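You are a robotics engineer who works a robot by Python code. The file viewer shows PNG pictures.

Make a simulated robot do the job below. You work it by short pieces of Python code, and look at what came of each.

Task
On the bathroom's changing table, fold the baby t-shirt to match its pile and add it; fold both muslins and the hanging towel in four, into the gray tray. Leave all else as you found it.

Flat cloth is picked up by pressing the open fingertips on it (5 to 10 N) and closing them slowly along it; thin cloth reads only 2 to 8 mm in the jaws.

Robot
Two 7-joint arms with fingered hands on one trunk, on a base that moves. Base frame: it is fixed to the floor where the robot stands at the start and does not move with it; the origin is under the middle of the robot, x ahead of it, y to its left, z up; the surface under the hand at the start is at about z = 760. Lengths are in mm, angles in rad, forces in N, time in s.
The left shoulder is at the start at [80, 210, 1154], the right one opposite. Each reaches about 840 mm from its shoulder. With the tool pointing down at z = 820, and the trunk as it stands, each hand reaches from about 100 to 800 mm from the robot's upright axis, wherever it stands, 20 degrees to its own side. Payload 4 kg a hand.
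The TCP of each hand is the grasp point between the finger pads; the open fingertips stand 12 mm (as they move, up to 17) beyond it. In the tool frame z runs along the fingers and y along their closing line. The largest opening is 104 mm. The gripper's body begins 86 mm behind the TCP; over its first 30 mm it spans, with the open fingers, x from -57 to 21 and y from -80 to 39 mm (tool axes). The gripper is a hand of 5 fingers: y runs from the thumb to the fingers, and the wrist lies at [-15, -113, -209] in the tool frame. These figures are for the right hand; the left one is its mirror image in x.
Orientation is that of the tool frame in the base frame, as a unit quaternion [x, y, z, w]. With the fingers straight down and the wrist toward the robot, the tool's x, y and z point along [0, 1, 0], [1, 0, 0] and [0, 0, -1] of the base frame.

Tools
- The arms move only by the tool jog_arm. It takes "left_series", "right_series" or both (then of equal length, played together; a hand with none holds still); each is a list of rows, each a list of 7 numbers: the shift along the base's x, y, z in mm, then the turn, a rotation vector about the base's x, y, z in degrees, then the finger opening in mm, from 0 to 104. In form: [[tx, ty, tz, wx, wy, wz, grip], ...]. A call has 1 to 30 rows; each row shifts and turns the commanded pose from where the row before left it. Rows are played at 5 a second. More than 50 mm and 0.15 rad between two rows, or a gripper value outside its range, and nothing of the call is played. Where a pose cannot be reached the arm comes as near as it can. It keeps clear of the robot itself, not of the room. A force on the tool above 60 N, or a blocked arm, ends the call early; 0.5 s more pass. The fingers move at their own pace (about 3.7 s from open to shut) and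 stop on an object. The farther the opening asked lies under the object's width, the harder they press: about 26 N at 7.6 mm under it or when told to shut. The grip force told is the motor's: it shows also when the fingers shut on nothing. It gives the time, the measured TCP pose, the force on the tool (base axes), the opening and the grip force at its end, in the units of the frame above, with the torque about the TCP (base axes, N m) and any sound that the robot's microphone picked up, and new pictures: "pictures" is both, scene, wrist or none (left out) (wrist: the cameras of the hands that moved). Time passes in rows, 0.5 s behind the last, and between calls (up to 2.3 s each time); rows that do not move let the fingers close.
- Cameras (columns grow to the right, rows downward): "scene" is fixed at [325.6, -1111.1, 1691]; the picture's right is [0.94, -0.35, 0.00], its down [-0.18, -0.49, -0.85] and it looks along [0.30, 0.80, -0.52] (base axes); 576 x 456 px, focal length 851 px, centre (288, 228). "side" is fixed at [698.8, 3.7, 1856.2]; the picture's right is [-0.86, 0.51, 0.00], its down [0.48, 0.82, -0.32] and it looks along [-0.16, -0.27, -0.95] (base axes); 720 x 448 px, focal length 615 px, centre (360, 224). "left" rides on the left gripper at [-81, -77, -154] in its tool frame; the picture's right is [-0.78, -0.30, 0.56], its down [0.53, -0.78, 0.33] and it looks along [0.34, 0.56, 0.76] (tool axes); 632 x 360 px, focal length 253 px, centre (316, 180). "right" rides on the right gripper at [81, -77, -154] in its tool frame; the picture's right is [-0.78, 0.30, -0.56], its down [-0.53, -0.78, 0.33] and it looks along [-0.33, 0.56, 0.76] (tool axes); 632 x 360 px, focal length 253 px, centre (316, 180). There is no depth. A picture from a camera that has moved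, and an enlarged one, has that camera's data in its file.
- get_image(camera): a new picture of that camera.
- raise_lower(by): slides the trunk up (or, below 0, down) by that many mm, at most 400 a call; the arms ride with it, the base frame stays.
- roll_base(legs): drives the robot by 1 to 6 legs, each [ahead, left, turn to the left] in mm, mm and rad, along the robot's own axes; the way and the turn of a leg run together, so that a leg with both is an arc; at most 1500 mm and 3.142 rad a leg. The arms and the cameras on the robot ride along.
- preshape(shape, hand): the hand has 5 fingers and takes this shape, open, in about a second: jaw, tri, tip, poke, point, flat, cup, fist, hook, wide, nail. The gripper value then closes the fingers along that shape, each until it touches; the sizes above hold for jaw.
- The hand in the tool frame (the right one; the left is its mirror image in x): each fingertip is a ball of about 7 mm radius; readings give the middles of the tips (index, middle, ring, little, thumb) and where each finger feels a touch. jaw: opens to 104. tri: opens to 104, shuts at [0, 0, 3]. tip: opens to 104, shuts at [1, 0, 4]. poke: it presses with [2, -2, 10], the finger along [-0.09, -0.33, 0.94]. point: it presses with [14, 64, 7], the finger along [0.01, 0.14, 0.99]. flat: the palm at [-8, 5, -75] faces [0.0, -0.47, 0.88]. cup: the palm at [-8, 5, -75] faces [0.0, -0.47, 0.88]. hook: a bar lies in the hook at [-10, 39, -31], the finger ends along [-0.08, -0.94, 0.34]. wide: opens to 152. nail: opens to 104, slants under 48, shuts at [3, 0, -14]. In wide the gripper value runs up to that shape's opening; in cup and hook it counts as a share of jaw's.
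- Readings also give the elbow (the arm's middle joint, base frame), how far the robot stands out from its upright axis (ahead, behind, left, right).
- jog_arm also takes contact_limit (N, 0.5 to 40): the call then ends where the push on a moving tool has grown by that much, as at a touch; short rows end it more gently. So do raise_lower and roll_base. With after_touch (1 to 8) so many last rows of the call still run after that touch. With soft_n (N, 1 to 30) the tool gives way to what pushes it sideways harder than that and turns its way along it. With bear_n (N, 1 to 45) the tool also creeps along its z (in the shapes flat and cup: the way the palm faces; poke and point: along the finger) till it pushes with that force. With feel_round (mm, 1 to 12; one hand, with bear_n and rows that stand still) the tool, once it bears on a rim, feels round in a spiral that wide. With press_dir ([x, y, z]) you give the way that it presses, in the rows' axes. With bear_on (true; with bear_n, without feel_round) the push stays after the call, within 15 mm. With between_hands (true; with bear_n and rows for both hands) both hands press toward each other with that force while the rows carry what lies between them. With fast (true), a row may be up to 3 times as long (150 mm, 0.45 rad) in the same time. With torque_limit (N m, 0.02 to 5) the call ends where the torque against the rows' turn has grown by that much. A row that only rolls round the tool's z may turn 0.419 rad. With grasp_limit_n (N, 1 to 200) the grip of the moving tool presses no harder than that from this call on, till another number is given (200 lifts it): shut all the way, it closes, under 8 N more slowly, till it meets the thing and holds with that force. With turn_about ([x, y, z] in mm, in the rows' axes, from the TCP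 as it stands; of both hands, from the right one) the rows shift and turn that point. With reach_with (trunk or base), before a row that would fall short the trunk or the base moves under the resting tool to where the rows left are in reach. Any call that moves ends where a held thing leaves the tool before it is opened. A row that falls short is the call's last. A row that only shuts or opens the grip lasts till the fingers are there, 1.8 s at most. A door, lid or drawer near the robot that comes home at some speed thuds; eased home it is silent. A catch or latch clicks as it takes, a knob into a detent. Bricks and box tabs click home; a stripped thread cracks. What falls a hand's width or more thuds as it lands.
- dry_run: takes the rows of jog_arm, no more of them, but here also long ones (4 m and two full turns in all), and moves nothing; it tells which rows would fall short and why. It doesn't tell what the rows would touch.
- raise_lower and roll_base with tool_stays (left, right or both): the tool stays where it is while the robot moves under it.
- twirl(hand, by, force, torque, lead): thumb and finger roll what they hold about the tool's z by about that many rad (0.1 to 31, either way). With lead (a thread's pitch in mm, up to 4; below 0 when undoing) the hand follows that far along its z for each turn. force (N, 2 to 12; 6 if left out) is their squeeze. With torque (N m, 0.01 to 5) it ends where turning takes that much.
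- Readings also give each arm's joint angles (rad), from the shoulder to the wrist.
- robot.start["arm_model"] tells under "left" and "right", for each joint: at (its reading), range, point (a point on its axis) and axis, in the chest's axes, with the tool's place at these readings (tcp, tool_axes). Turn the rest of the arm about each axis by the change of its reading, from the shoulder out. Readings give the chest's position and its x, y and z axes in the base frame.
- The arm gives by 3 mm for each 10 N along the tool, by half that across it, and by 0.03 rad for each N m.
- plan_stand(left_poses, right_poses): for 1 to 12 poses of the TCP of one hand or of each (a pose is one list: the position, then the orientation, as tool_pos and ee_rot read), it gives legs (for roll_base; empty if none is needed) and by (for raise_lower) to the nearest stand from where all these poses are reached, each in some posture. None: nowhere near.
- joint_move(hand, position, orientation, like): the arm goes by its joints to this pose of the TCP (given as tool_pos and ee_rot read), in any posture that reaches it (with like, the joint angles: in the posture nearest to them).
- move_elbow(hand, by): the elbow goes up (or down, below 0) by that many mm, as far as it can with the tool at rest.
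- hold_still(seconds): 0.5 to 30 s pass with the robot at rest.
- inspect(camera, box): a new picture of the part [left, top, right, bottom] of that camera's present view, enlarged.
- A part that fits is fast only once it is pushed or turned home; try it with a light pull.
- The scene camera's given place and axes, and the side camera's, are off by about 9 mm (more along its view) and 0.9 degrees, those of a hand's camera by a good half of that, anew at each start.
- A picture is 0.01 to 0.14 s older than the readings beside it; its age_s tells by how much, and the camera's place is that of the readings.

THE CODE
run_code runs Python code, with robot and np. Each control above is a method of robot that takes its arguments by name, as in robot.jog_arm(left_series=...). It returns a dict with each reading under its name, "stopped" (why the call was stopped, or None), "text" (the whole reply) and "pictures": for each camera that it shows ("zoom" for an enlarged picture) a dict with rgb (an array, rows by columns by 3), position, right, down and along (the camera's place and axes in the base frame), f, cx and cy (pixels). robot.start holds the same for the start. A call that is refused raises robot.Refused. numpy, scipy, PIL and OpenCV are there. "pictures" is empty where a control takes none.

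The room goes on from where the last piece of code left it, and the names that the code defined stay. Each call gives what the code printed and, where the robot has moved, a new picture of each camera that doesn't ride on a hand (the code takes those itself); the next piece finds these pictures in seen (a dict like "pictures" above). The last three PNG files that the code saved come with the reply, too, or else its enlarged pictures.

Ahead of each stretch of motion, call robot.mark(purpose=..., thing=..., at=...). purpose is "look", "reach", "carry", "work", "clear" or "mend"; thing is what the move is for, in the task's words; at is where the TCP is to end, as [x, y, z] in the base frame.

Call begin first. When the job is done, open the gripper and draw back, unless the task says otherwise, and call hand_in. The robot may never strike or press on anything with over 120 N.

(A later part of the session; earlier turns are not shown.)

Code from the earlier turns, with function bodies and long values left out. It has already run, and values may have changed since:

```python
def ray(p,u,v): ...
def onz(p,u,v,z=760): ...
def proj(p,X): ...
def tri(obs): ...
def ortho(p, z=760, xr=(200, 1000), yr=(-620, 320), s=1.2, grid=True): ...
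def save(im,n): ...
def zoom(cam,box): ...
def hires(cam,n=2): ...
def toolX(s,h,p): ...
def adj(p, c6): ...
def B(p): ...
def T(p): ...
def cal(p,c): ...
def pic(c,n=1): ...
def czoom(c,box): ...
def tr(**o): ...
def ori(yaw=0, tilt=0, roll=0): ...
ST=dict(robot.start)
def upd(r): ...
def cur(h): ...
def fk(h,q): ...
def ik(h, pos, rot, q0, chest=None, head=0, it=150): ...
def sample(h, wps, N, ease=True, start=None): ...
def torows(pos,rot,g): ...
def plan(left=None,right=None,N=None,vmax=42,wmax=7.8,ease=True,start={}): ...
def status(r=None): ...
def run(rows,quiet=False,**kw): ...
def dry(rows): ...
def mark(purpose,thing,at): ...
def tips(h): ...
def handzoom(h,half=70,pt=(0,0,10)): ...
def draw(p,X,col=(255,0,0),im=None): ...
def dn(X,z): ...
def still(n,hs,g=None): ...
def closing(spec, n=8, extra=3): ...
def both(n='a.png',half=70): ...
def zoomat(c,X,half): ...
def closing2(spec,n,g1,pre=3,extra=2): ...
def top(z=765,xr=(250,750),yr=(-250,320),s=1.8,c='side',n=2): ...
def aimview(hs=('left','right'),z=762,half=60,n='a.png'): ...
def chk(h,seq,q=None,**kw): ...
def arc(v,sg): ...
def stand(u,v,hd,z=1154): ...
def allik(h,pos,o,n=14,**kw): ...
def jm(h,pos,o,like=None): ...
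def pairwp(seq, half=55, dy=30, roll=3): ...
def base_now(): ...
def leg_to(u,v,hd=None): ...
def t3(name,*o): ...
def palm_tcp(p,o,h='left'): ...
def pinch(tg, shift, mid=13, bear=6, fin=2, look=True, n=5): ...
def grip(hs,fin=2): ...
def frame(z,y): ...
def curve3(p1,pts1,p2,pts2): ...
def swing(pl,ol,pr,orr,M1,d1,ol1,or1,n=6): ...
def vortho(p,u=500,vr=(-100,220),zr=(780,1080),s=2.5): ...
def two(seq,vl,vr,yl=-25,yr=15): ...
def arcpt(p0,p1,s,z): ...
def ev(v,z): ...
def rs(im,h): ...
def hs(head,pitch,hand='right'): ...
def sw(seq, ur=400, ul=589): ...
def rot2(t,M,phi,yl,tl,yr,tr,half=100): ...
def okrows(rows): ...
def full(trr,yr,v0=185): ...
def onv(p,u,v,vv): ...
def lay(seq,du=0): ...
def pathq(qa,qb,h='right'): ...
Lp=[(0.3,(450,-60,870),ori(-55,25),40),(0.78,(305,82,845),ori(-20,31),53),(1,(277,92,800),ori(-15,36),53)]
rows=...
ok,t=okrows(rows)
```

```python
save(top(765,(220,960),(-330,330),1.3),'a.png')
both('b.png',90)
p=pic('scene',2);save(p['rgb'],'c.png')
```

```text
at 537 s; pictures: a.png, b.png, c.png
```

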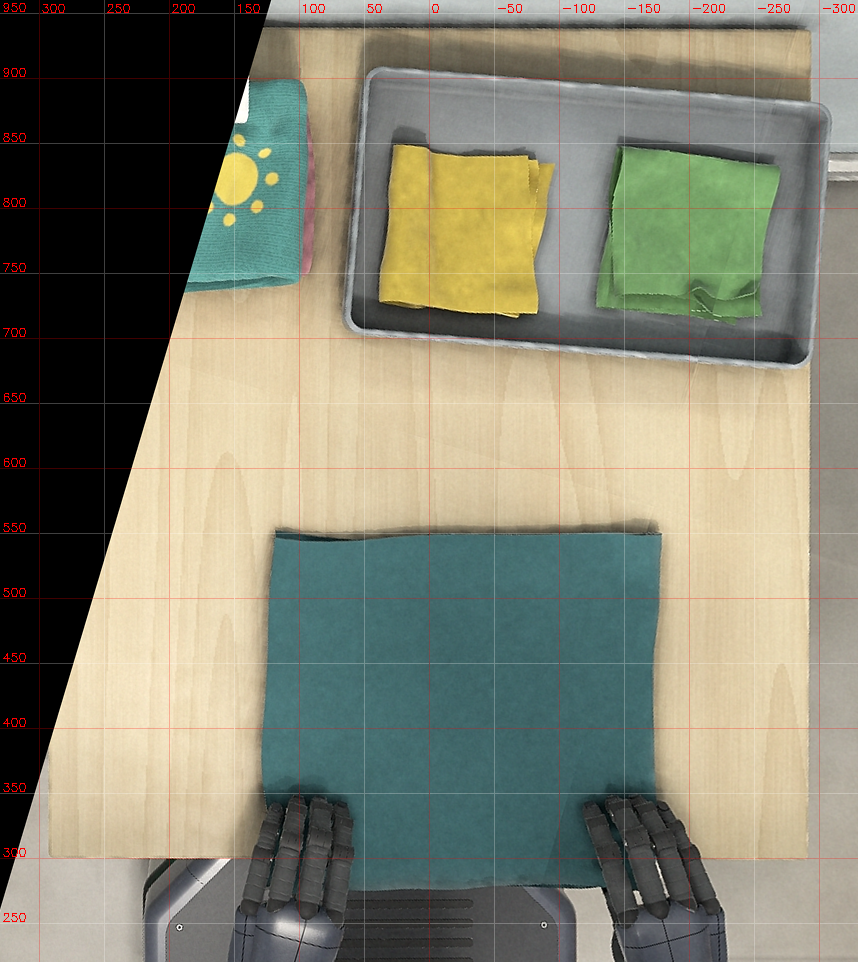

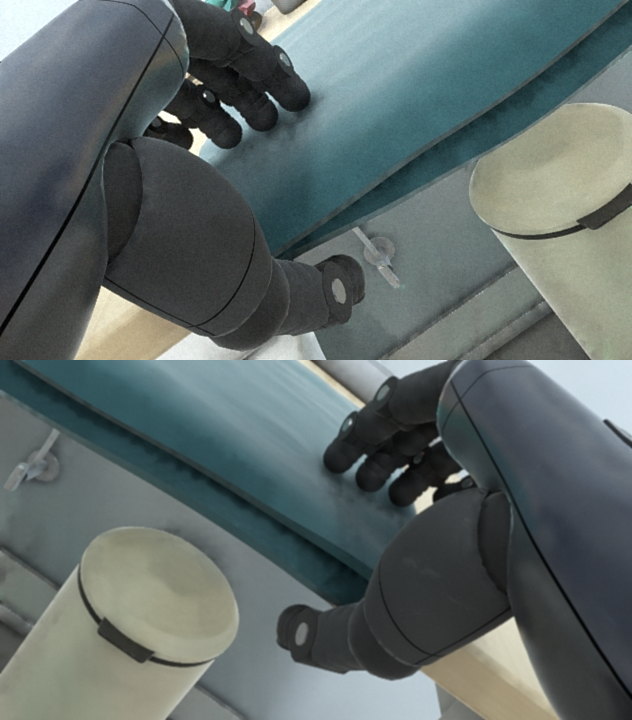

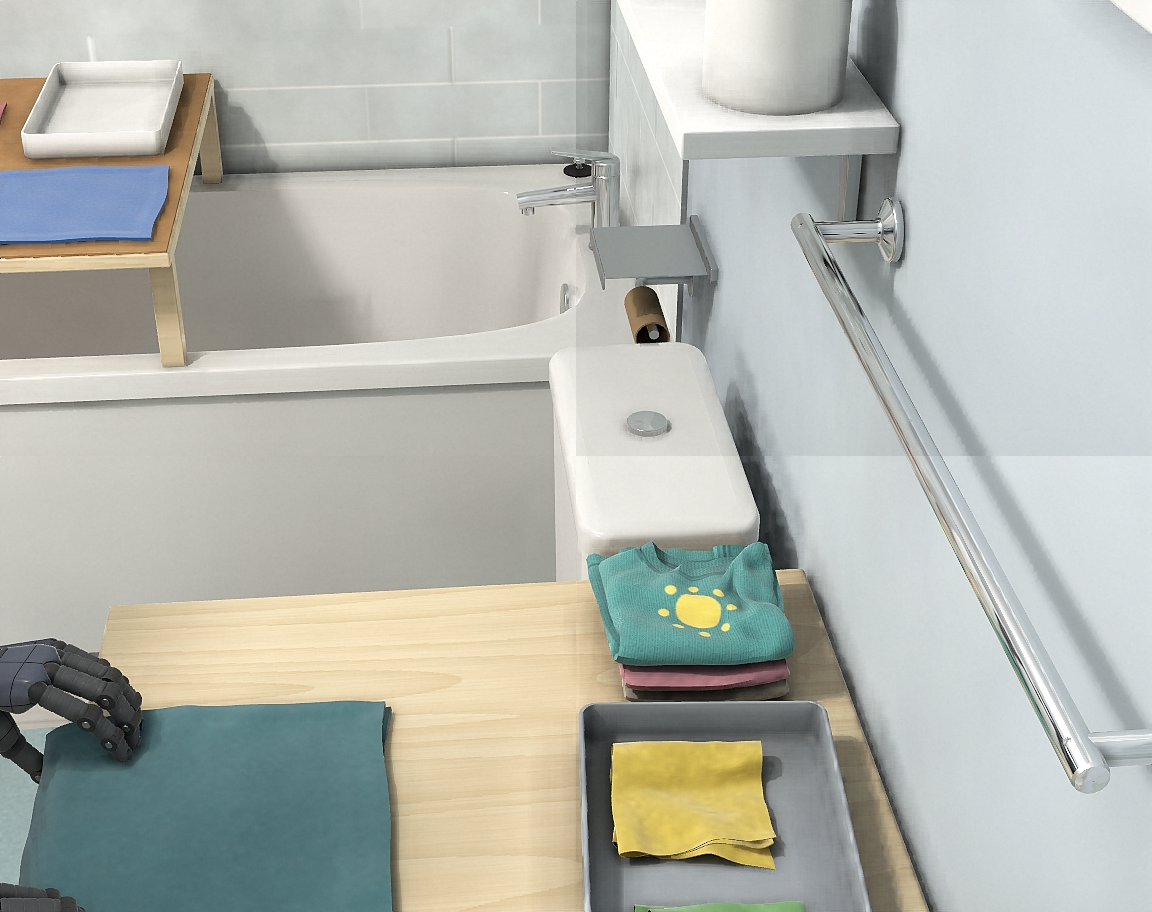

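```python
L=[(0.45,(301,89,767),ori(-15,40),28),(0.8,(295,91,777),ori(-15,39),8),(1,(295,91,779),ori(-15,38),2.5)]
Rr=[(0.45,(301,-139,767),ori(15,40),28),(0.8,(295,-141,777),ori(15,39),8),(1,(295,-141,779),ori(15,38),2.5)]
rows=plan(left=L,right=Rr,N=11,ease=False)
for h in rows: rows[h]+= [[0,0,0,0,0,0,2.5]]*2
print(okrows(rows))
mark('reach','hanging towel',(295,91,779))
r=run(rows)
print(tips('left'),tips('right'))
both('b.png',70)
save(top(765,(220,600),(-260,230),1.8),'a.png')
```

```text
(True, 'every row is in reach\nleft fingertips at the last pose, as now bent (base frame): [[332.0, -1.0, 798.0], [341.0, 14.0, 798.0], [347.0, 30.0, 801.0], [349.0, 46.0, 812.0], [284.0, 32.0, 754.0]]\nright fingertips at the last pose, as now bent (base frame): [[282.')
  left_mean force: [-1.14, -0.77, -0.15]
  right_mean force: [-1.16, -0.55, -0.3]
  left joints allow a turn about the tool's z of: [3.665, -4.189]
  right joints allow a turn about the tool's z of: [0.524, -1.571]
left [295.2  91.7 778.8] y [ 0.76 -0.19  0.62] z [ 0.6  -0.16 -0.78] F [-0.8 -1.  -0.1] w 4.2 gf 10.1 q [-0.69 -0.66 -0.02  1.71  1.08  0.49 -0.91] elb [-118.  337. 1005.]
right [ 294.6 -141.   779.1] y [0.76 0.2  0.62] z [ 0.6   0.16 -0.78] F [-0.9 -0.8 -0.3] w 16.1 gf 5.9 q [-0.19 -0.73  0.04  1.73 -0.33  0.33  0.32] elb [-173. -250. 1018.]
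[[301.93656954  84.24958034 779.64396095]
 [305.45180338 100.38704381 780.03817387]
 [305.88871357 118.04202751 779.67670441]
 [303.14831222 134.01759434 790.88391035]
 [289.62341083  92.85665808 769.84527046]] [[ 304.0911929  -133.62668812  784.72046238]
 [ 310.12905596 -147.53967243  785.39357265]
 [ 310.35244046 -165.81068168  786.2061736 ]
 [ 308.2508174  -181.53512895  795.97474251]
 [ 287.91197491 -141.23248504  772.46180183]]
at 540 s; pictures: scene, side, b.png, a.png
```

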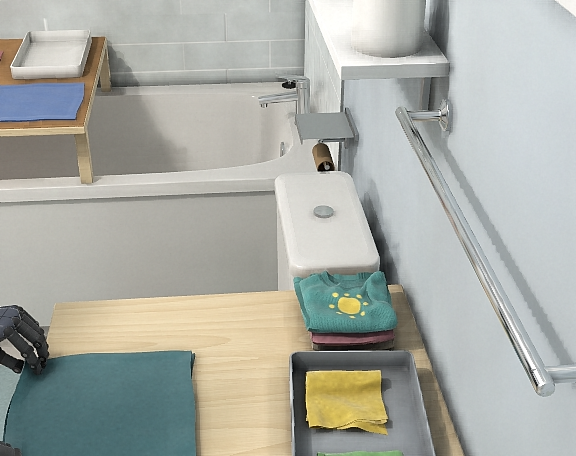

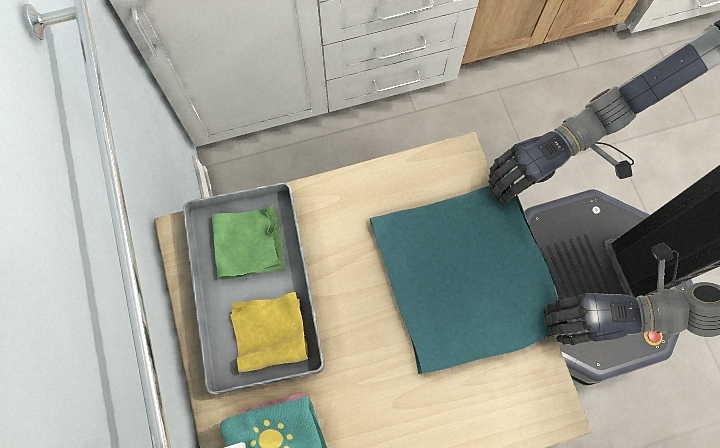

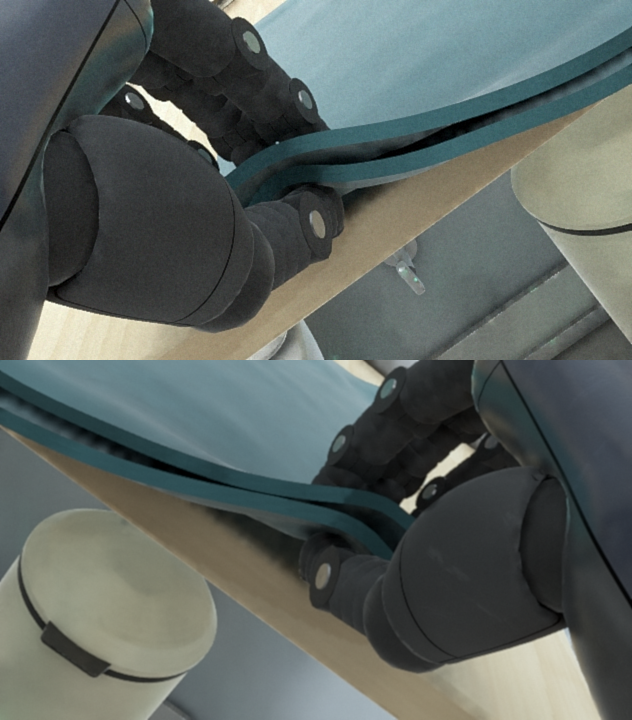

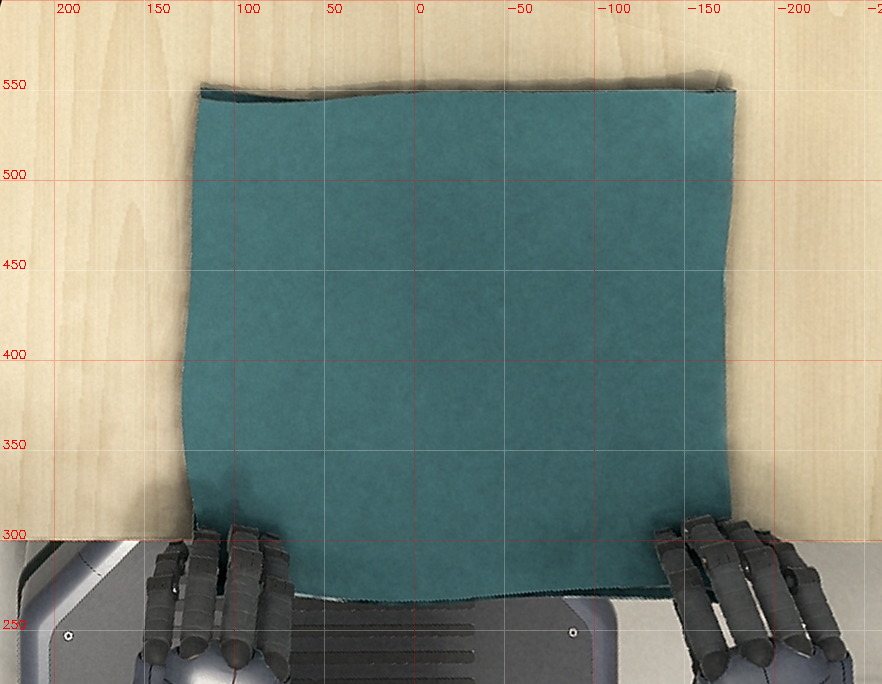

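```python
r=upd(robot.hold_still(seconds=0.5));status(r)
print(tips('left'),tips('right'))
print([ (k,ST[k]) for k in ST if 'touch' in k or 'feel' in k])
both('b.png',50)
```

```text
left_mean force: [-1.0, -0.85, -0.18]
  right_mean force: [-1.08, -0.53, -0.32]
left [295.2  91.6 778.8] y [ 0.76 -0.19  0.62] z [ 0.6  -0.16 -0.78] F [-0.8 -1.  -0.2] w 2.0 gf 3.1 q [-0.69 -0.66 -0.02  1.71  1.08  0.49 -0.91] elb [-118.  337. 1005.]
right [ 294.7 -141.   779.1] y [0.76 0.2  0.62] z [ 0.6   0.16 -0.78] F [-0.9 -0.6 -0.5] w 13.2 gf 6.1 q [-0.19 -0.73  0.04  1.73 -0.33  0.33  0.32] elb [-173. -250. 1018.]
[[301.93435169  84.13034416 779.6569139 ]
 [305.08406319  99.6405763  779.70181962]
 [303.0831356  119.39682479 778.99688393]
 [300.8792395  134.23381376 789.38517543]
 [289.65127302  92.76328037 769.84323004]] [[ 304.24531112 -133.47939226  783.64273614]
 [ 308.577736   -148.98953645  784.33953007]
 [ 308.45377559 -165.48937858  785.00273718]
 [ 307.22398901 -182.53286413  794.77756327]
 [ 289.00107296 -141.87686585  773.07790579]]
[('left_touch', [None, None, None, None, [-4.7, -7.9, 9.9]]), ('right_touch', [[9.3, 10.0, 11.1], None, None, None, None])]
at 541 s; pictures: scene, side, b.png
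```

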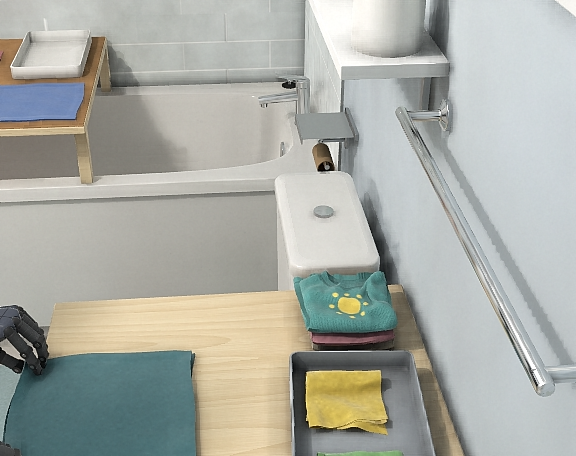

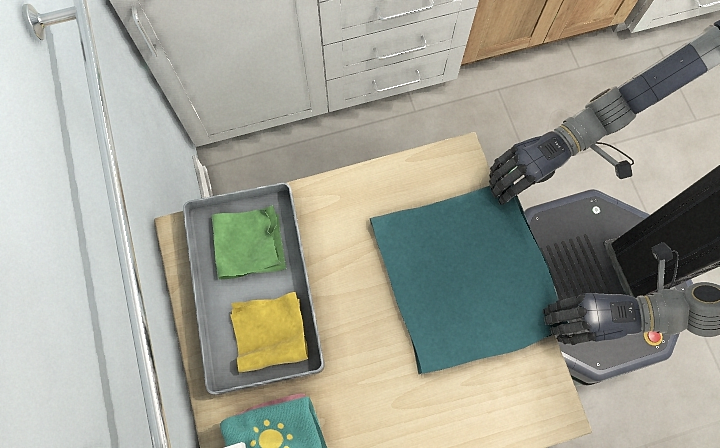

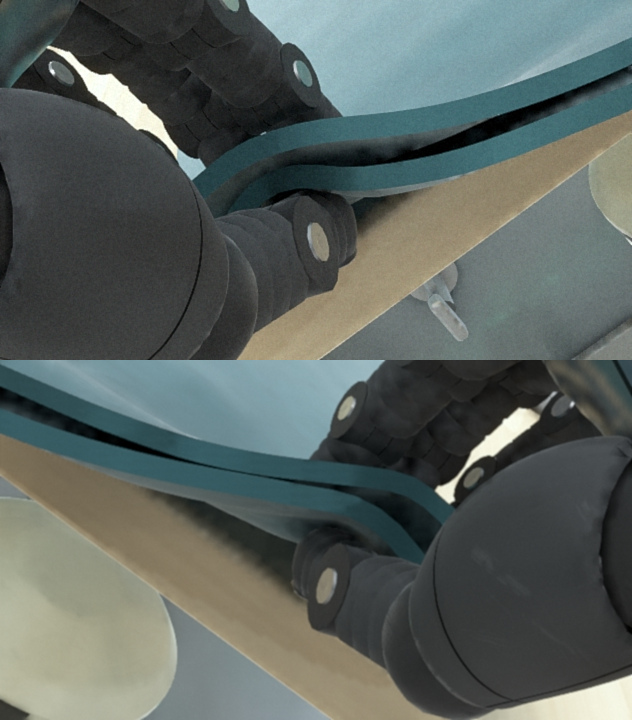

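```python
H=116.3
W=[rot2(0.3,(335,-24.7,880),0,-15,38,15,38,H),rot2(0.58,(430,-24.7,995),0,-15,38,15,38,H),rot2(0.8,(500,-52,1062),-2,-17,36,13,36,H),rot2(1,(545,-102,1080),-5.3,-20.3,34,9.7,34,H)]
rows=plan(left=[w[0] for w in W],right=[w[1] for w in W],N=18)
ok=okrows(rows);print(len(rows['left']),ok)
if ok[0]:
    mark('carry','hanging towel',W[-1][0][1])
    r=run(rows)
    print(tips('left'),tips('right'))
    both('b.png',120)
    save(pic('scene',2)['rgb'],'c.png')
```

```text
18 (True, 'every row is in reach\nleft fingertips at the last pose, as now bent (base frame): [[547.0, -129.0, 1080.0], [555.0, -114.0, 1080.0], [559.0, -96.0, 1081.0], [563.0, -81.0, 1092.0], [537.0, -115.0, 1071.0]]\nright fingertips at the last pose, as now bent (base f')
  left joints allow a turn about the tool's z of: [3.491, -3.316]
  right joints allow a turn about the tool's z of: [4.014, -3.665]
left [ 555.6   13.7 1079.6] y [ 0.78 -0.29  0.56] z [ 0.52 -0.19 -0.83] F [-0.8 -0.6  0. ] w 0.0 gf 0.4 q [ 0.3   0.74 -0.84  1.79  0.15 -1.08  0.44] elb [216. 280. 998.]
right [ 534.  -217.3 1079.6] y [0.82 0.14 0.56] z [ 0.55  0.09 -0.83] F [-1.4 -0.6  0.4] w 6.2 gf 5.7 q [-0.63  0.74  1.05  1.98  0.15 -1.36 -0.77] elb [ 184.  -83. 1000.]
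[[ 559.05630878    4.56205039 1079.45698143]
 [ 564.96698934   21.14140615 1079.23603349]
 [ 565.21276002   39.91643413 1079.64581496]
 [ 564.85239322   55.48486807 1091.11725779]
 [ 547.8160856    16.93243404 1070.52104325]] [[ 543.34748363 -209.76332779 1081.33667135]
 [ 545.65144007 -226.50749666 1082.64609632]
 [ 542.83781395 -243.90414778 1083.02031241]
 [ 540.61199807 -258.12516954 1093.03920875]
 [ 528.55198611 -217.83038053 1073.6707785 ]]
at 548 s; pictures: scene, side, b.png, c.png
```

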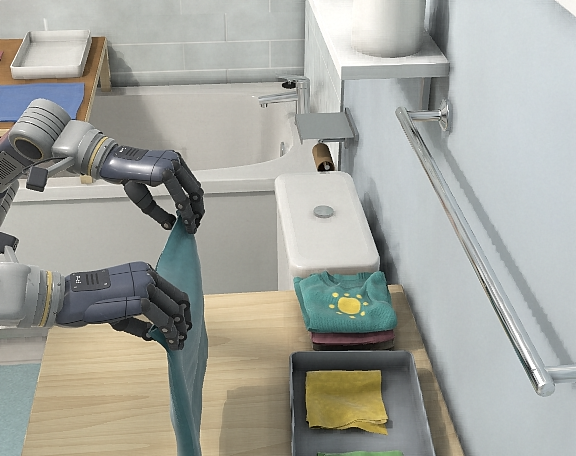

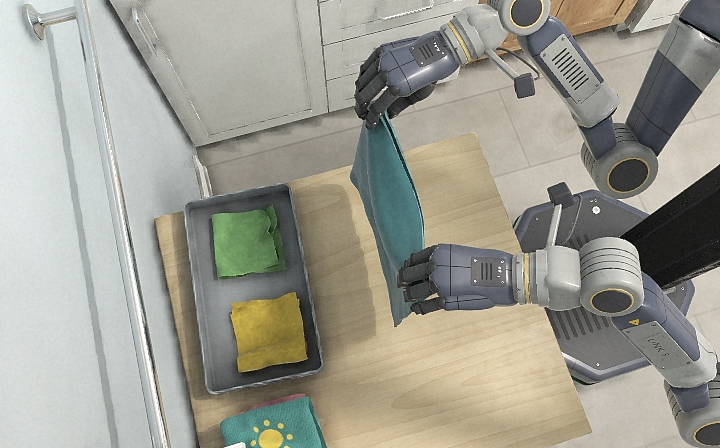

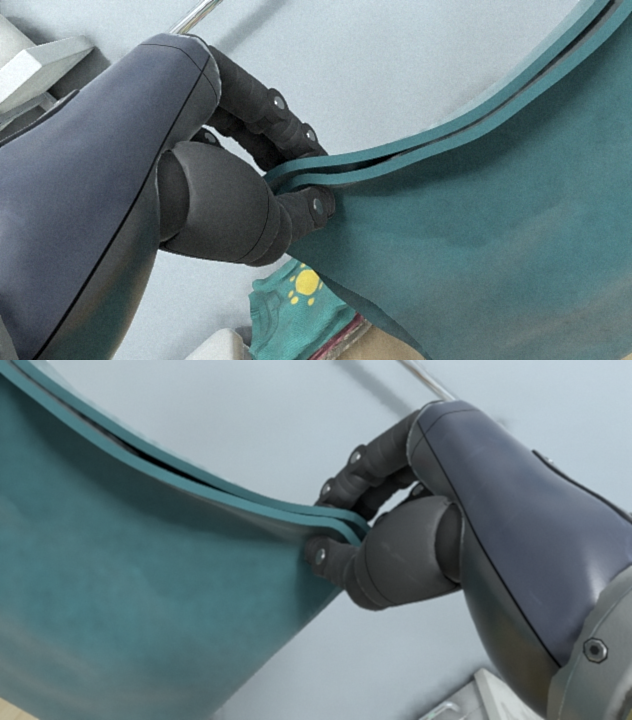

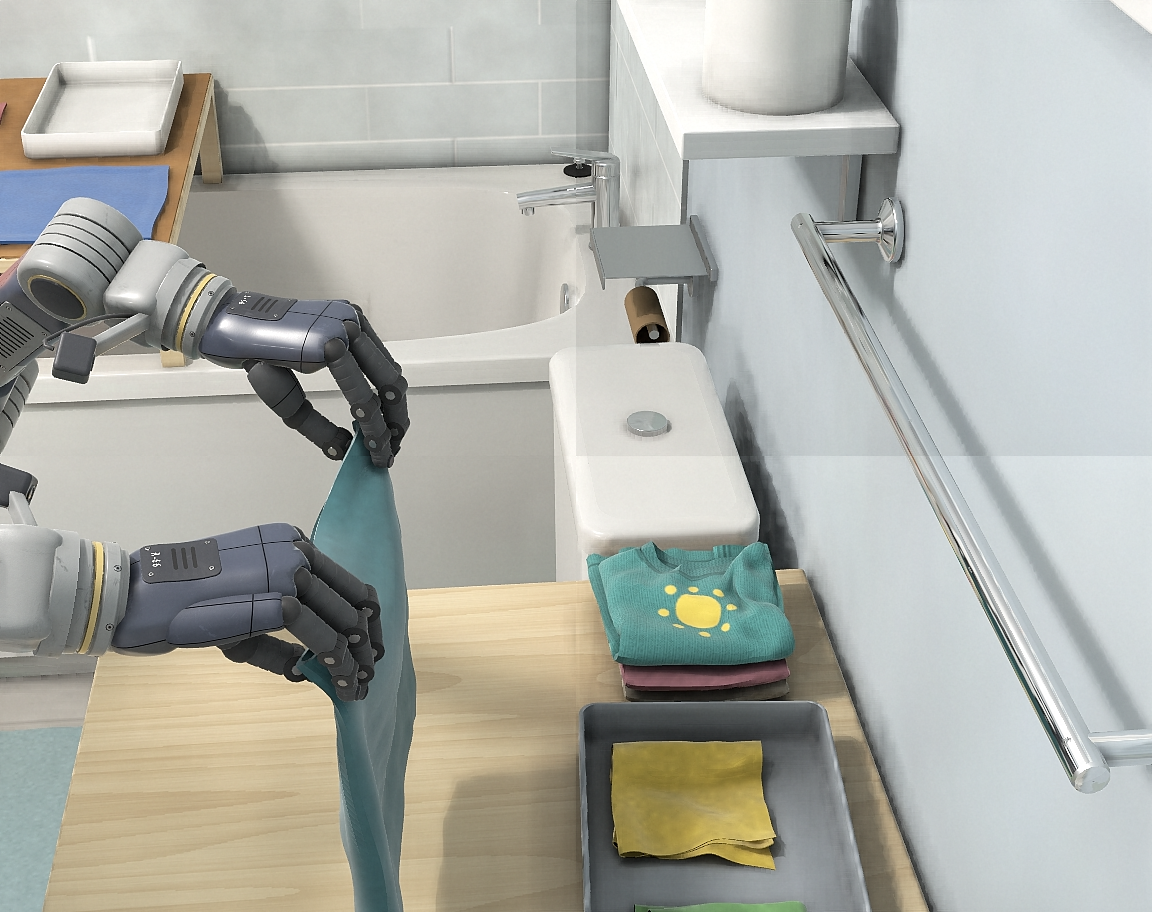

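```python
pl=pic('left',2);pr=pic('right',2);ps=pic('side',2)
save(pl['rgb'],'a.png');save(pr['rgb'],'b.png')
z=czoom('side',[300,80,480,350]);save(z['rgb'],'c.png');zs=z
print(pl['rgb'].shape,z['rgb'].shape)
```

```text
(720, 1264, 3) (448, 720, 3)
at 548 s; pictures: a.png, b.png, c.png
```

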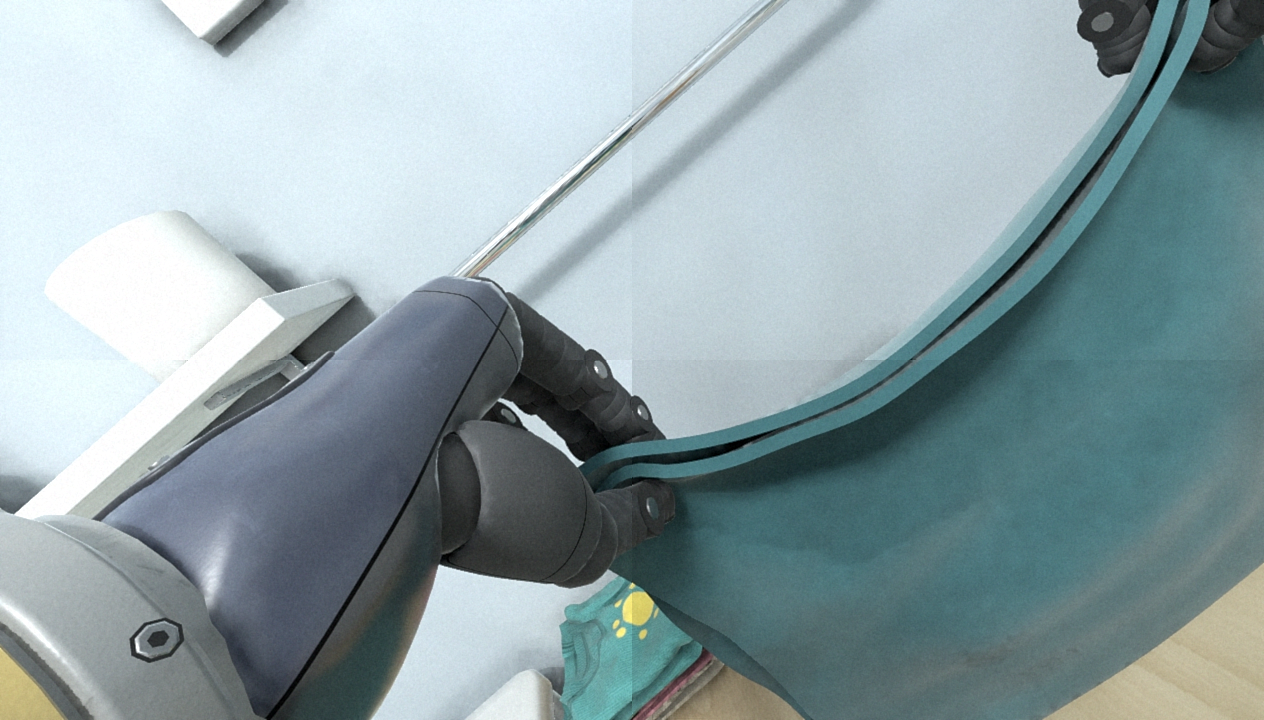

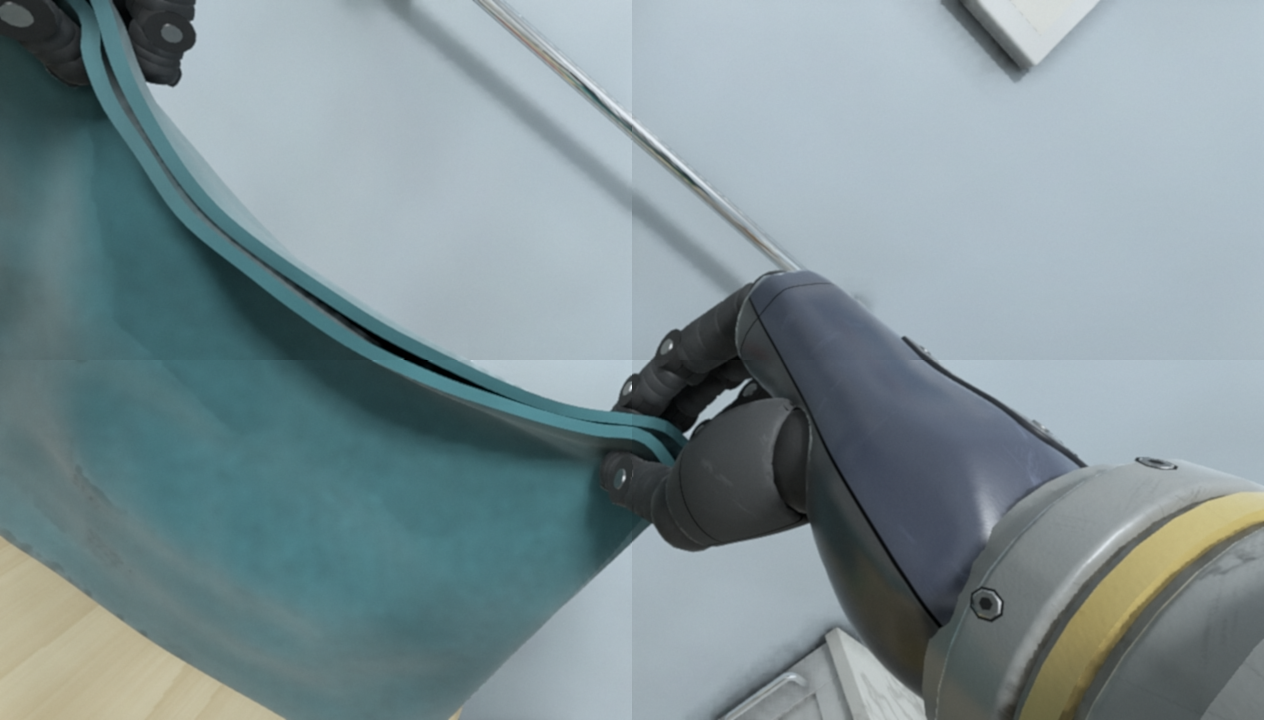

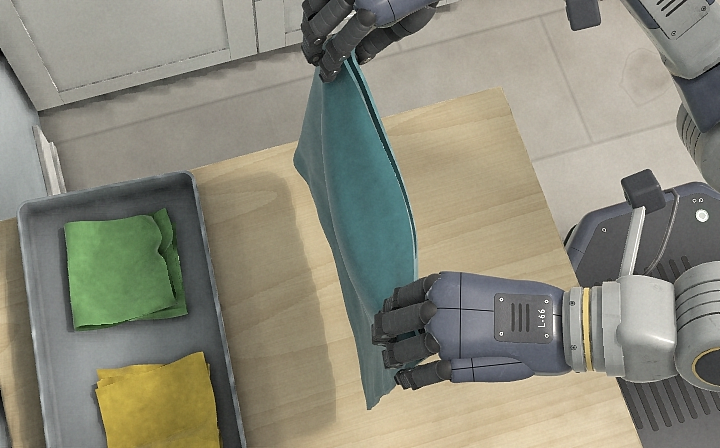

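```python
for zz in (810,825):
    print([onz(zs,*q,zz).round(0) for q in [(293,163),(315,205),(330,250),(345,310),(360,370),(368,409)]])
# bottom edge in hand cams: intersect with plane u = const (tilted)
def onu(p,x,y,u0,v0=-102,phi=-5.3):
    o=np.array(p['position']);d=ray(p,x,y);n=np.array([np.cos(np.radians(phi)),np.sin(np.radians(phi)),0])
    return o+d*((np.array([u0,v0,0])-o)@n)/(d@n)
for u0 in (545,555,565):
    print(u0,[onu(pl,*q,u0).round(0) for q in [(1047,718),(1150,650),(1262,565)]],[onu(pr,*q,u0).round(0) for q in [(2,538),(140,632),(284,718)]])
```

```text
[array([ 568., -249.,  810.]), array([ 558., -195.,  810.]), array([ 558., -141.,  810.]), array([562., -73., 810.]), array([566.,  -7., 810.]), array([570.,  34., 810.])]
[array([ 569., -243.,  825.]), array([ 560., -189.,  825.]), array([ 559., -136.,  825.]), array([564., -69., 825.]), array([567.,  -4., 825.]), array([572.,  36., 825.])]
545 [array([550., -51., 811.]), array([ 544., -114.,  809.]), array([ 538., -181.,  816.])] [array([553., -13., 817.]), array([546., -95., 816.]), array([ 538., -182.,  824.])]
555 [array([559., -54., 789.]), array([ 553., -120.,  788.]), array([ 547., -192.,  794.])] [array([564.,  -5., 797.]), array([556., -91., 796.]), array([ 547., -183.,  804.])]
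565 [array([569., -56., 767.]), array([ 563., -126.,  766.]), array([ 556., -202.,  773.])] [array([575.,   4., 777.]), array([566., -87., 776.]), array([ 557., -185.,  784.])]
at 548 s; pictures: none, as the robot has not moved
```

```python
for ub in (64,100):
    st=stand(ub,-8,0,1229)
    print(ub)
    chk('left',[((700,10,1048),ori(-20.3,34)),((790,5,1010),ori(-20.3,30)),((865,-2,930),ori(-20.3,25)),((750,8,820),ori(-20.3,30)),((855,0,805),ori(-20.3,25))],**st)
    chk('right',[((680,-222,1048),ori(9.7,34)),((770,-227,1010),ori(9.7,30)),((845,-234,930),ori(9.7,25)),((730,-224,820),ori(9.7,30)),((835,-232,805),ori(9.7,25))],**st)
print(robot.start['arm_model']['right'].keys() if hasattr(robot.start['arm_model']['right'],'keys') else type(robot.start['arm_model']['right']))
```

```text
64
left (700, 10, 1048) [ 0.28  0.73 -0.81  1.61  0.17 -0.91  0.38] err 0.0 m 0.96 [320. 269. 997.] [ 507.   97. 1158.]
left (790, 5, 1010) [ 0.14  0.93 -0.75  1.12  0.32 -0.7   0.3 ] err 0.0 m 1.09 [ 369.  248. 1038.] [ 605.   89. 1134.]
left (865, -2, 930) [-0.12  1.17 -0.67  0.33  0.7  -0.35 -0.09] err 0.0 m 0.29 [ 410.  184. 1097.] [ 691.   78. 1072.]
left (750, 8, 820) [ 0.07  0.6  -0.65  0.9   0.05 -0.26  0.33] err 0.0 m 0.87 [297. 226. 973.] [565.  92. 944.]
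left (855, 0, 805) [-0.23  1.1  -0.97  0.03 -0.46  0.12  1.37] err 63.2 m 0.0 [ 400.  159. 1083.] [661.  70. 964.]
right (680, -222, 1048) [-0.41  0.59  0.76  1.78  0.26 -1.16 -0.63] err 0.0 m 0.78 [ 277. -142.  972.] [ 475. -272. 1158.]
right (770, -227, 1010) [-0.24  0.77  0.62  1.34  0.21 -0.98 -0.66] err 0.0 m 1.03 [ 329. -159. 1003.] [ 573. -276. 1135.]
right (845, -234, 930) [-0.08  0.95  0.56  0.74  0.22 -0.68 -0.77] err 0.0 m 0.7 [ 375. -188. 1042.] [ 659. -281. 1072.]
right (730, -224, 820) [-0.2   0.42  0.54  1.12  0.68 -0.54 -1.  ] err 0.0 m 1.08 [ 245. -186.  949.] [ 533. -273.  945.]
right (835, -232, 805) [ 0.05  0.91  0.41  0.34  0.75 -0.35 -1.24] err 0.0 m 0.3 [ 367. -219. 1031.] [ 649. -279.  947.]
100
left (700, 10, 1048) [ 0.3   0.64 -0.83  1.75  0.11 -0.98  0.39] err 0.0 m 0.82 [334. 268. 981.] [ 507.   97. 1158.]
left (790, 5, 1010) [ 0.18  0.83 -0.76  1.3   0.25 -0.79  0.33] err 0.0 m 1.22 [ 384.  256. 1017.] [ 605.   89. 1134.]
left (865, -2, 930) [-0.01  1.01 -0.71  0.68  0.44 -0.49  0.17] err 0.0 m 0.65 [ 423.  215. 1057.] [ 691.   78. 1072.]
left (750, 8, 820) [ 0.13  0.48 -0.68  1.08 -0.03 -0.32  0.35] err 0.0 m 1.05 [299. 232. 955.] [565.  92. 944.]
left (855, 0, 805) [-0.12  1.   -1.04  0.25  0.96 -0.06 -0.03] err 0.0 m 0.21 [ 425.  192. 1060.] [681.  80. 947.]
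right (680, -222, 1048) [-0.41  0.47  0.73  1.92  0.3  -1.2  -0.56] err 0.0 m 0.64 [ 285. -155.  956.] [ 475. -272. 1158.]
right (770, -227, 1010) [-0.24  0.65  0.57  1.5   0.25 -1.04 -0.6 ] err 0.0 m 0.97 [ 339. -166.  981.] [ 573. -276. 1135.]
right (845, -234, 930) [-0.11  0.81  0.52  0.97  0.25 -0.78 -0.71] err 0.0 m 0.94 [ 381. -184. 1011.] [ 659. -281. 1072.]
right (730, -224, 820) [-0.22  0.29  0.51  1.27  0.69 -0.55 -0.93] err 0.0 m 1.24 [ 243. -192.  937.] [ 533. -273.  945.]
right (835, -232, 805) [-0.03  0.72  0.43  0.67  0.61 -0.47 -1.04] err 0.0 m 0.63 [ 362. -203.  993.] [ 649. -279.  947.]
dict_keys(['at', 'range', 'point', 'axis', 'slides', 'tcp', 'tool_axes'])
at 548 s; pictures: none, as the robot has not moved
```

```python
mark('carry','hanging towel',(715,11,1056))
r=upd(robot.raise_lower(by=-24));print(r['stopped'])
r=upd(robot.roll_base(legs=[leg_to(120,-4,0)]));status(r);print(base_now())
z=czoom('side',[160,130,400,410]);save(z['rgb'],'c.png');zs=z
pl=pic('left',2);pr=pic('right',2)
save(np.vstack([pl['rgb'],pr['rgb']]),'a.png')
sc=czoom('scene',[230,240,480,456]);save(sc['rgb'],'b.png')
```

```text
None
left [ 716.     6.6 1055.6] y [ 0.78 -0.29  0.56] z [ 0.52 -0.2  -0.83] F [-1.3 -0.2  0.6] w 0.0 gf 0.3 q [ 0.3   0.74 -0.84  1.79  0.15 -1.08  0.44] elb [378. 276. 975.]
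right [ 693.4 -224.5 1055.8] y [0.82 0.13 0.56] z [ 0.55  0.09 -0.83] F [-1.2 -0.4 -1.3] w 6.2 gf 5.4 q [-0.63  0.74  1.06  1.98  0.14 -1.37 -0.78] elb [345. -84. 978.]
(np.float64(119.86932323561795), np.float64(-3.5093228741374336), np.float64(-0.4593533192444157))
at 554 s; pictures: scene, side, c.png, a.png, b.png
```

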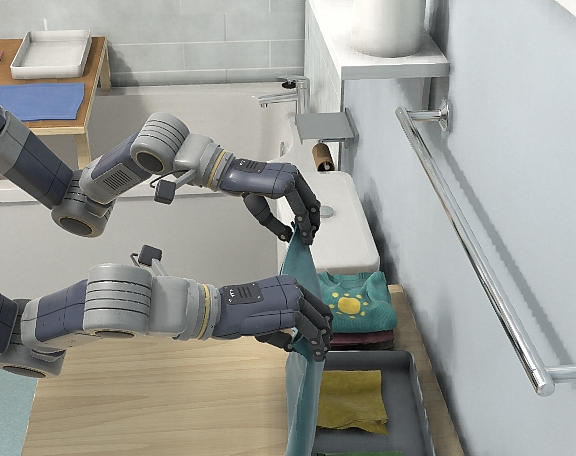

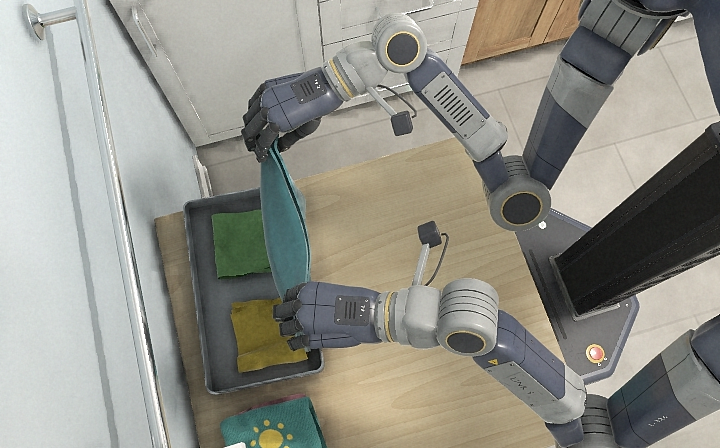

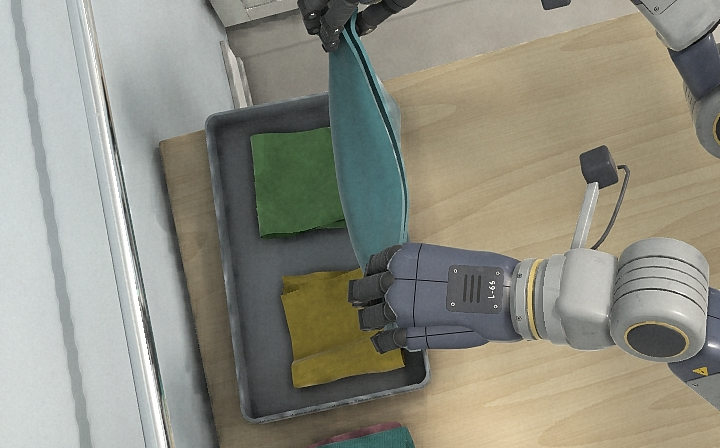

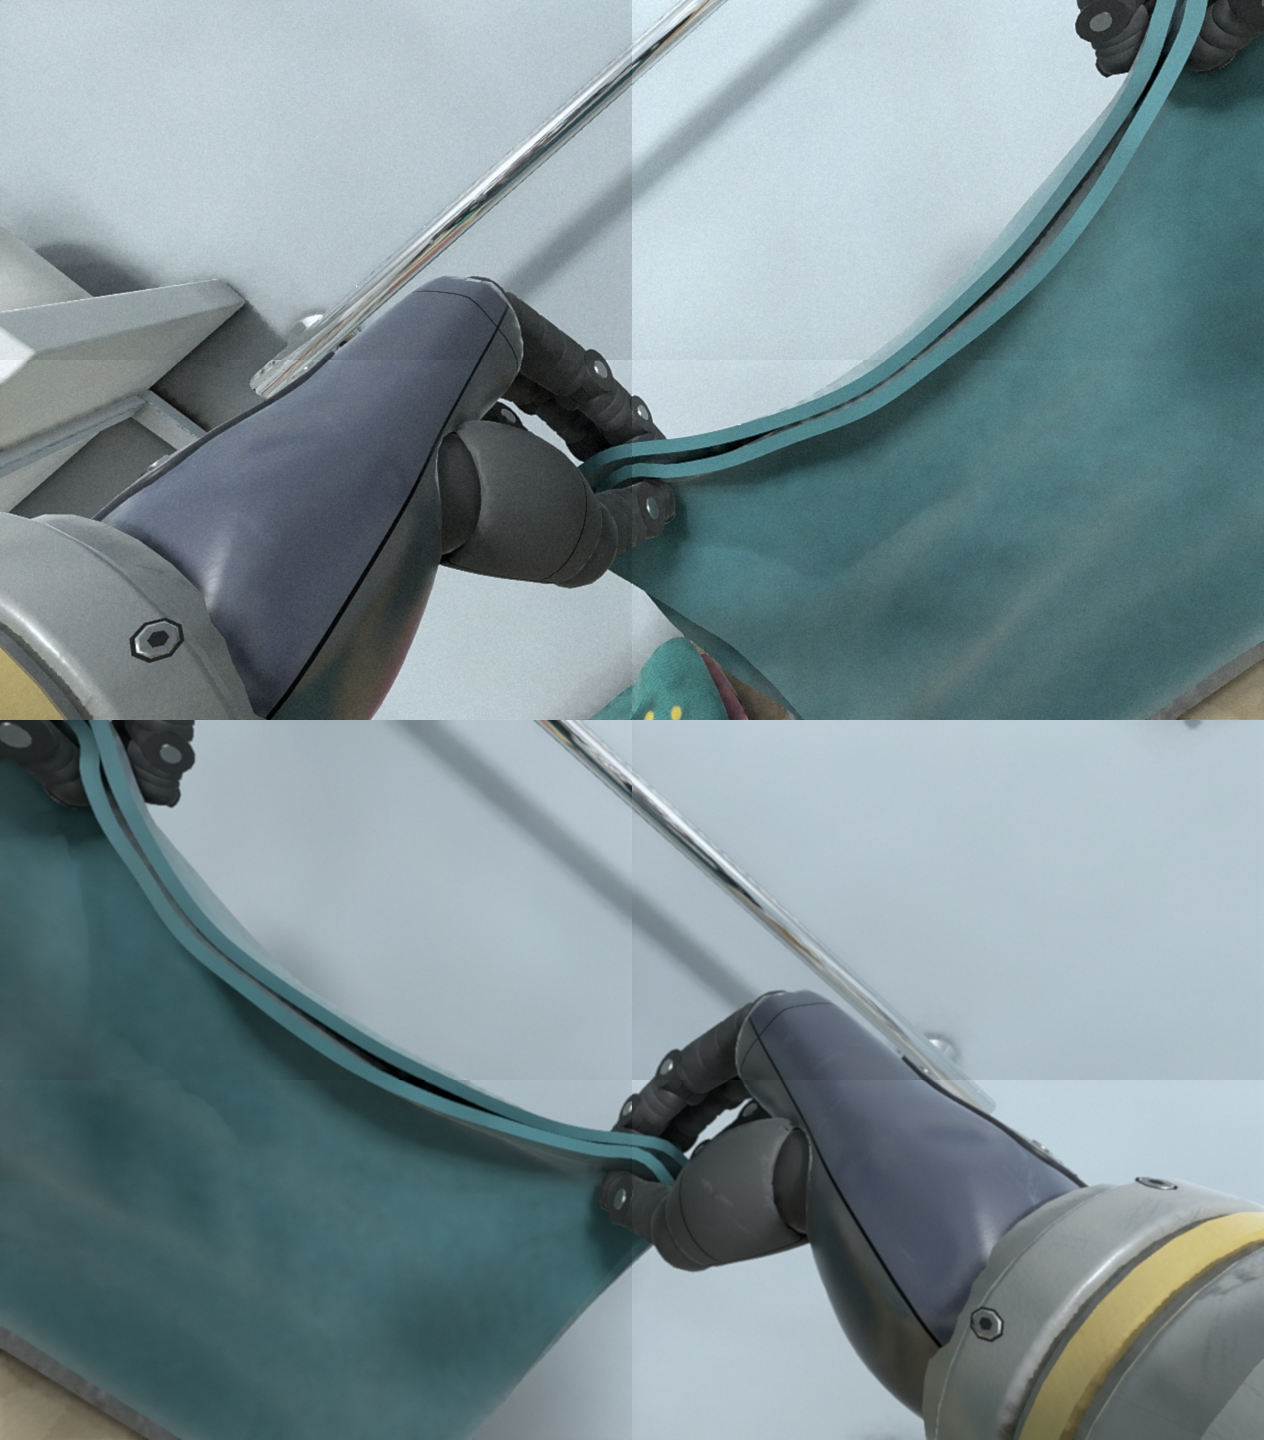

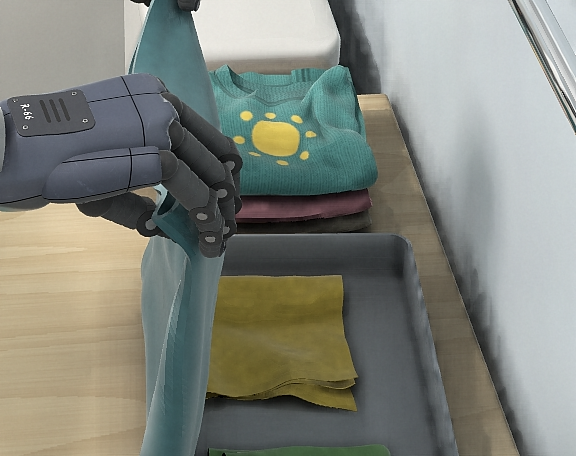

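```python
zl=czoom('left',[532,300,632,360]);zr=czoom('right',[0,290,120,360])
save(np.vstack([zl['rgb'],zr['rgb']]),'a.png')
for u0 in (685,692):
    print(u0,[onu(pl,*q,u0,-110).round(0) for q in [(1140,718),(1262,641)]],[onu(pr,*q,u0,-110).round(0) for q in [(2,608),(170,718)]])
    print('   wall foot',[onz(pl,*q,760).round(0) for q in [(1175,718),(1262,662)]],[onz(pr,*q,760).round(0) for q in [(2,630),(135,718)]])
print(zl['rgb'].shape,zr['rgb'].shape)
```

```text
685 [array([687., -89., 787.]), array([ 681., -156.,  783.])] [array([691., -49., 789.]), array([ 682., -143.,  788.])]
   wall foot [array([ 689., -106.,  760.]), array([ 684., -155.,  760.])] [array([696., -48., 760.]), array([ 688., -127.,  760.])]
692 [array([694., -93., 769.]), array([ 687., -163.,  765.])] [array([698., -43., 773.]), array([ 689., -142.,  772.])]
   wall foot [array([ 689., -106.,  760.]), array([ 684., -155.,  760.])] [array([696., -48., 760.]), array([ 688., -127.,  760.])]
(360, 632, 3) (360, 632, 3)
at 554 s; pictures: a.png
```

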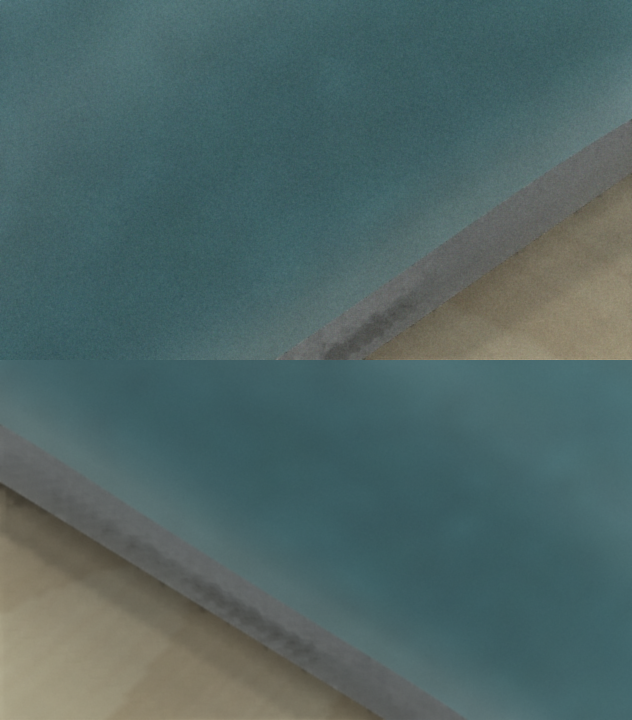

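```python
W=[rot2(0.5,(750,-109,1041),-5.3,-20.3,32,9.7,32,H),rot2(1,(788,-111.5,1023),-5.3,-20.3,30,9.7,30,H)]
rows=plan(left=[w[0] for w in W],right=[w[1] for w in W],N=8)
ok=okrows(rows);print(len(rows['left']),ok[0])
def look3():
    global pl,pr,zs,sc
    pl=pic('left',2);pr=pic('right',2)
    save(np.vstack([pl['rgb'],pr['rgb']]),'a.png')
    sc=czoom('scene',[230,240,480,456]);save(sc['rgb'],'b.png')
    zs=czoom('side',[140,150,400,410]);save(zs['rgb'],'c.png')
if ok[0]:
    mark('work','hanging towel',W[-1][0][1])
    r=run(rows);look3()
```

```text
8 True
  left joints allow a turn about the tool's z of: [2.094, -2.443]
  right joints allow a turn about the tool's z of: [3.491, -2.793]
left [ 799.2    4.2 1022.7] y [ 0.81 -0.3   0.5 ] z [ 0.47 -0.17 -0.87] F [-1.6 -0.5  1.7] w 0.0 gf 1.0 q [ 0.21  0.89 -0.79  1.4   0.26 -0.91  0.38] elb [ 414.  265. 1004.]
right [ 777.6 -227.3 1022.8] y [0.85 0.15 0.5 ] z [ 0.5   0.09 -0.86] F [-1.9 -0.3 -1. ] w 6.2 gf 5.6 q [-0.49  0.87  0.99  1.6   0.07 -1.2  -0.83] elb [ 385.  -95. 1003.]
at 557 s; pictures: scene, side, a.png, b.png, c.png
```

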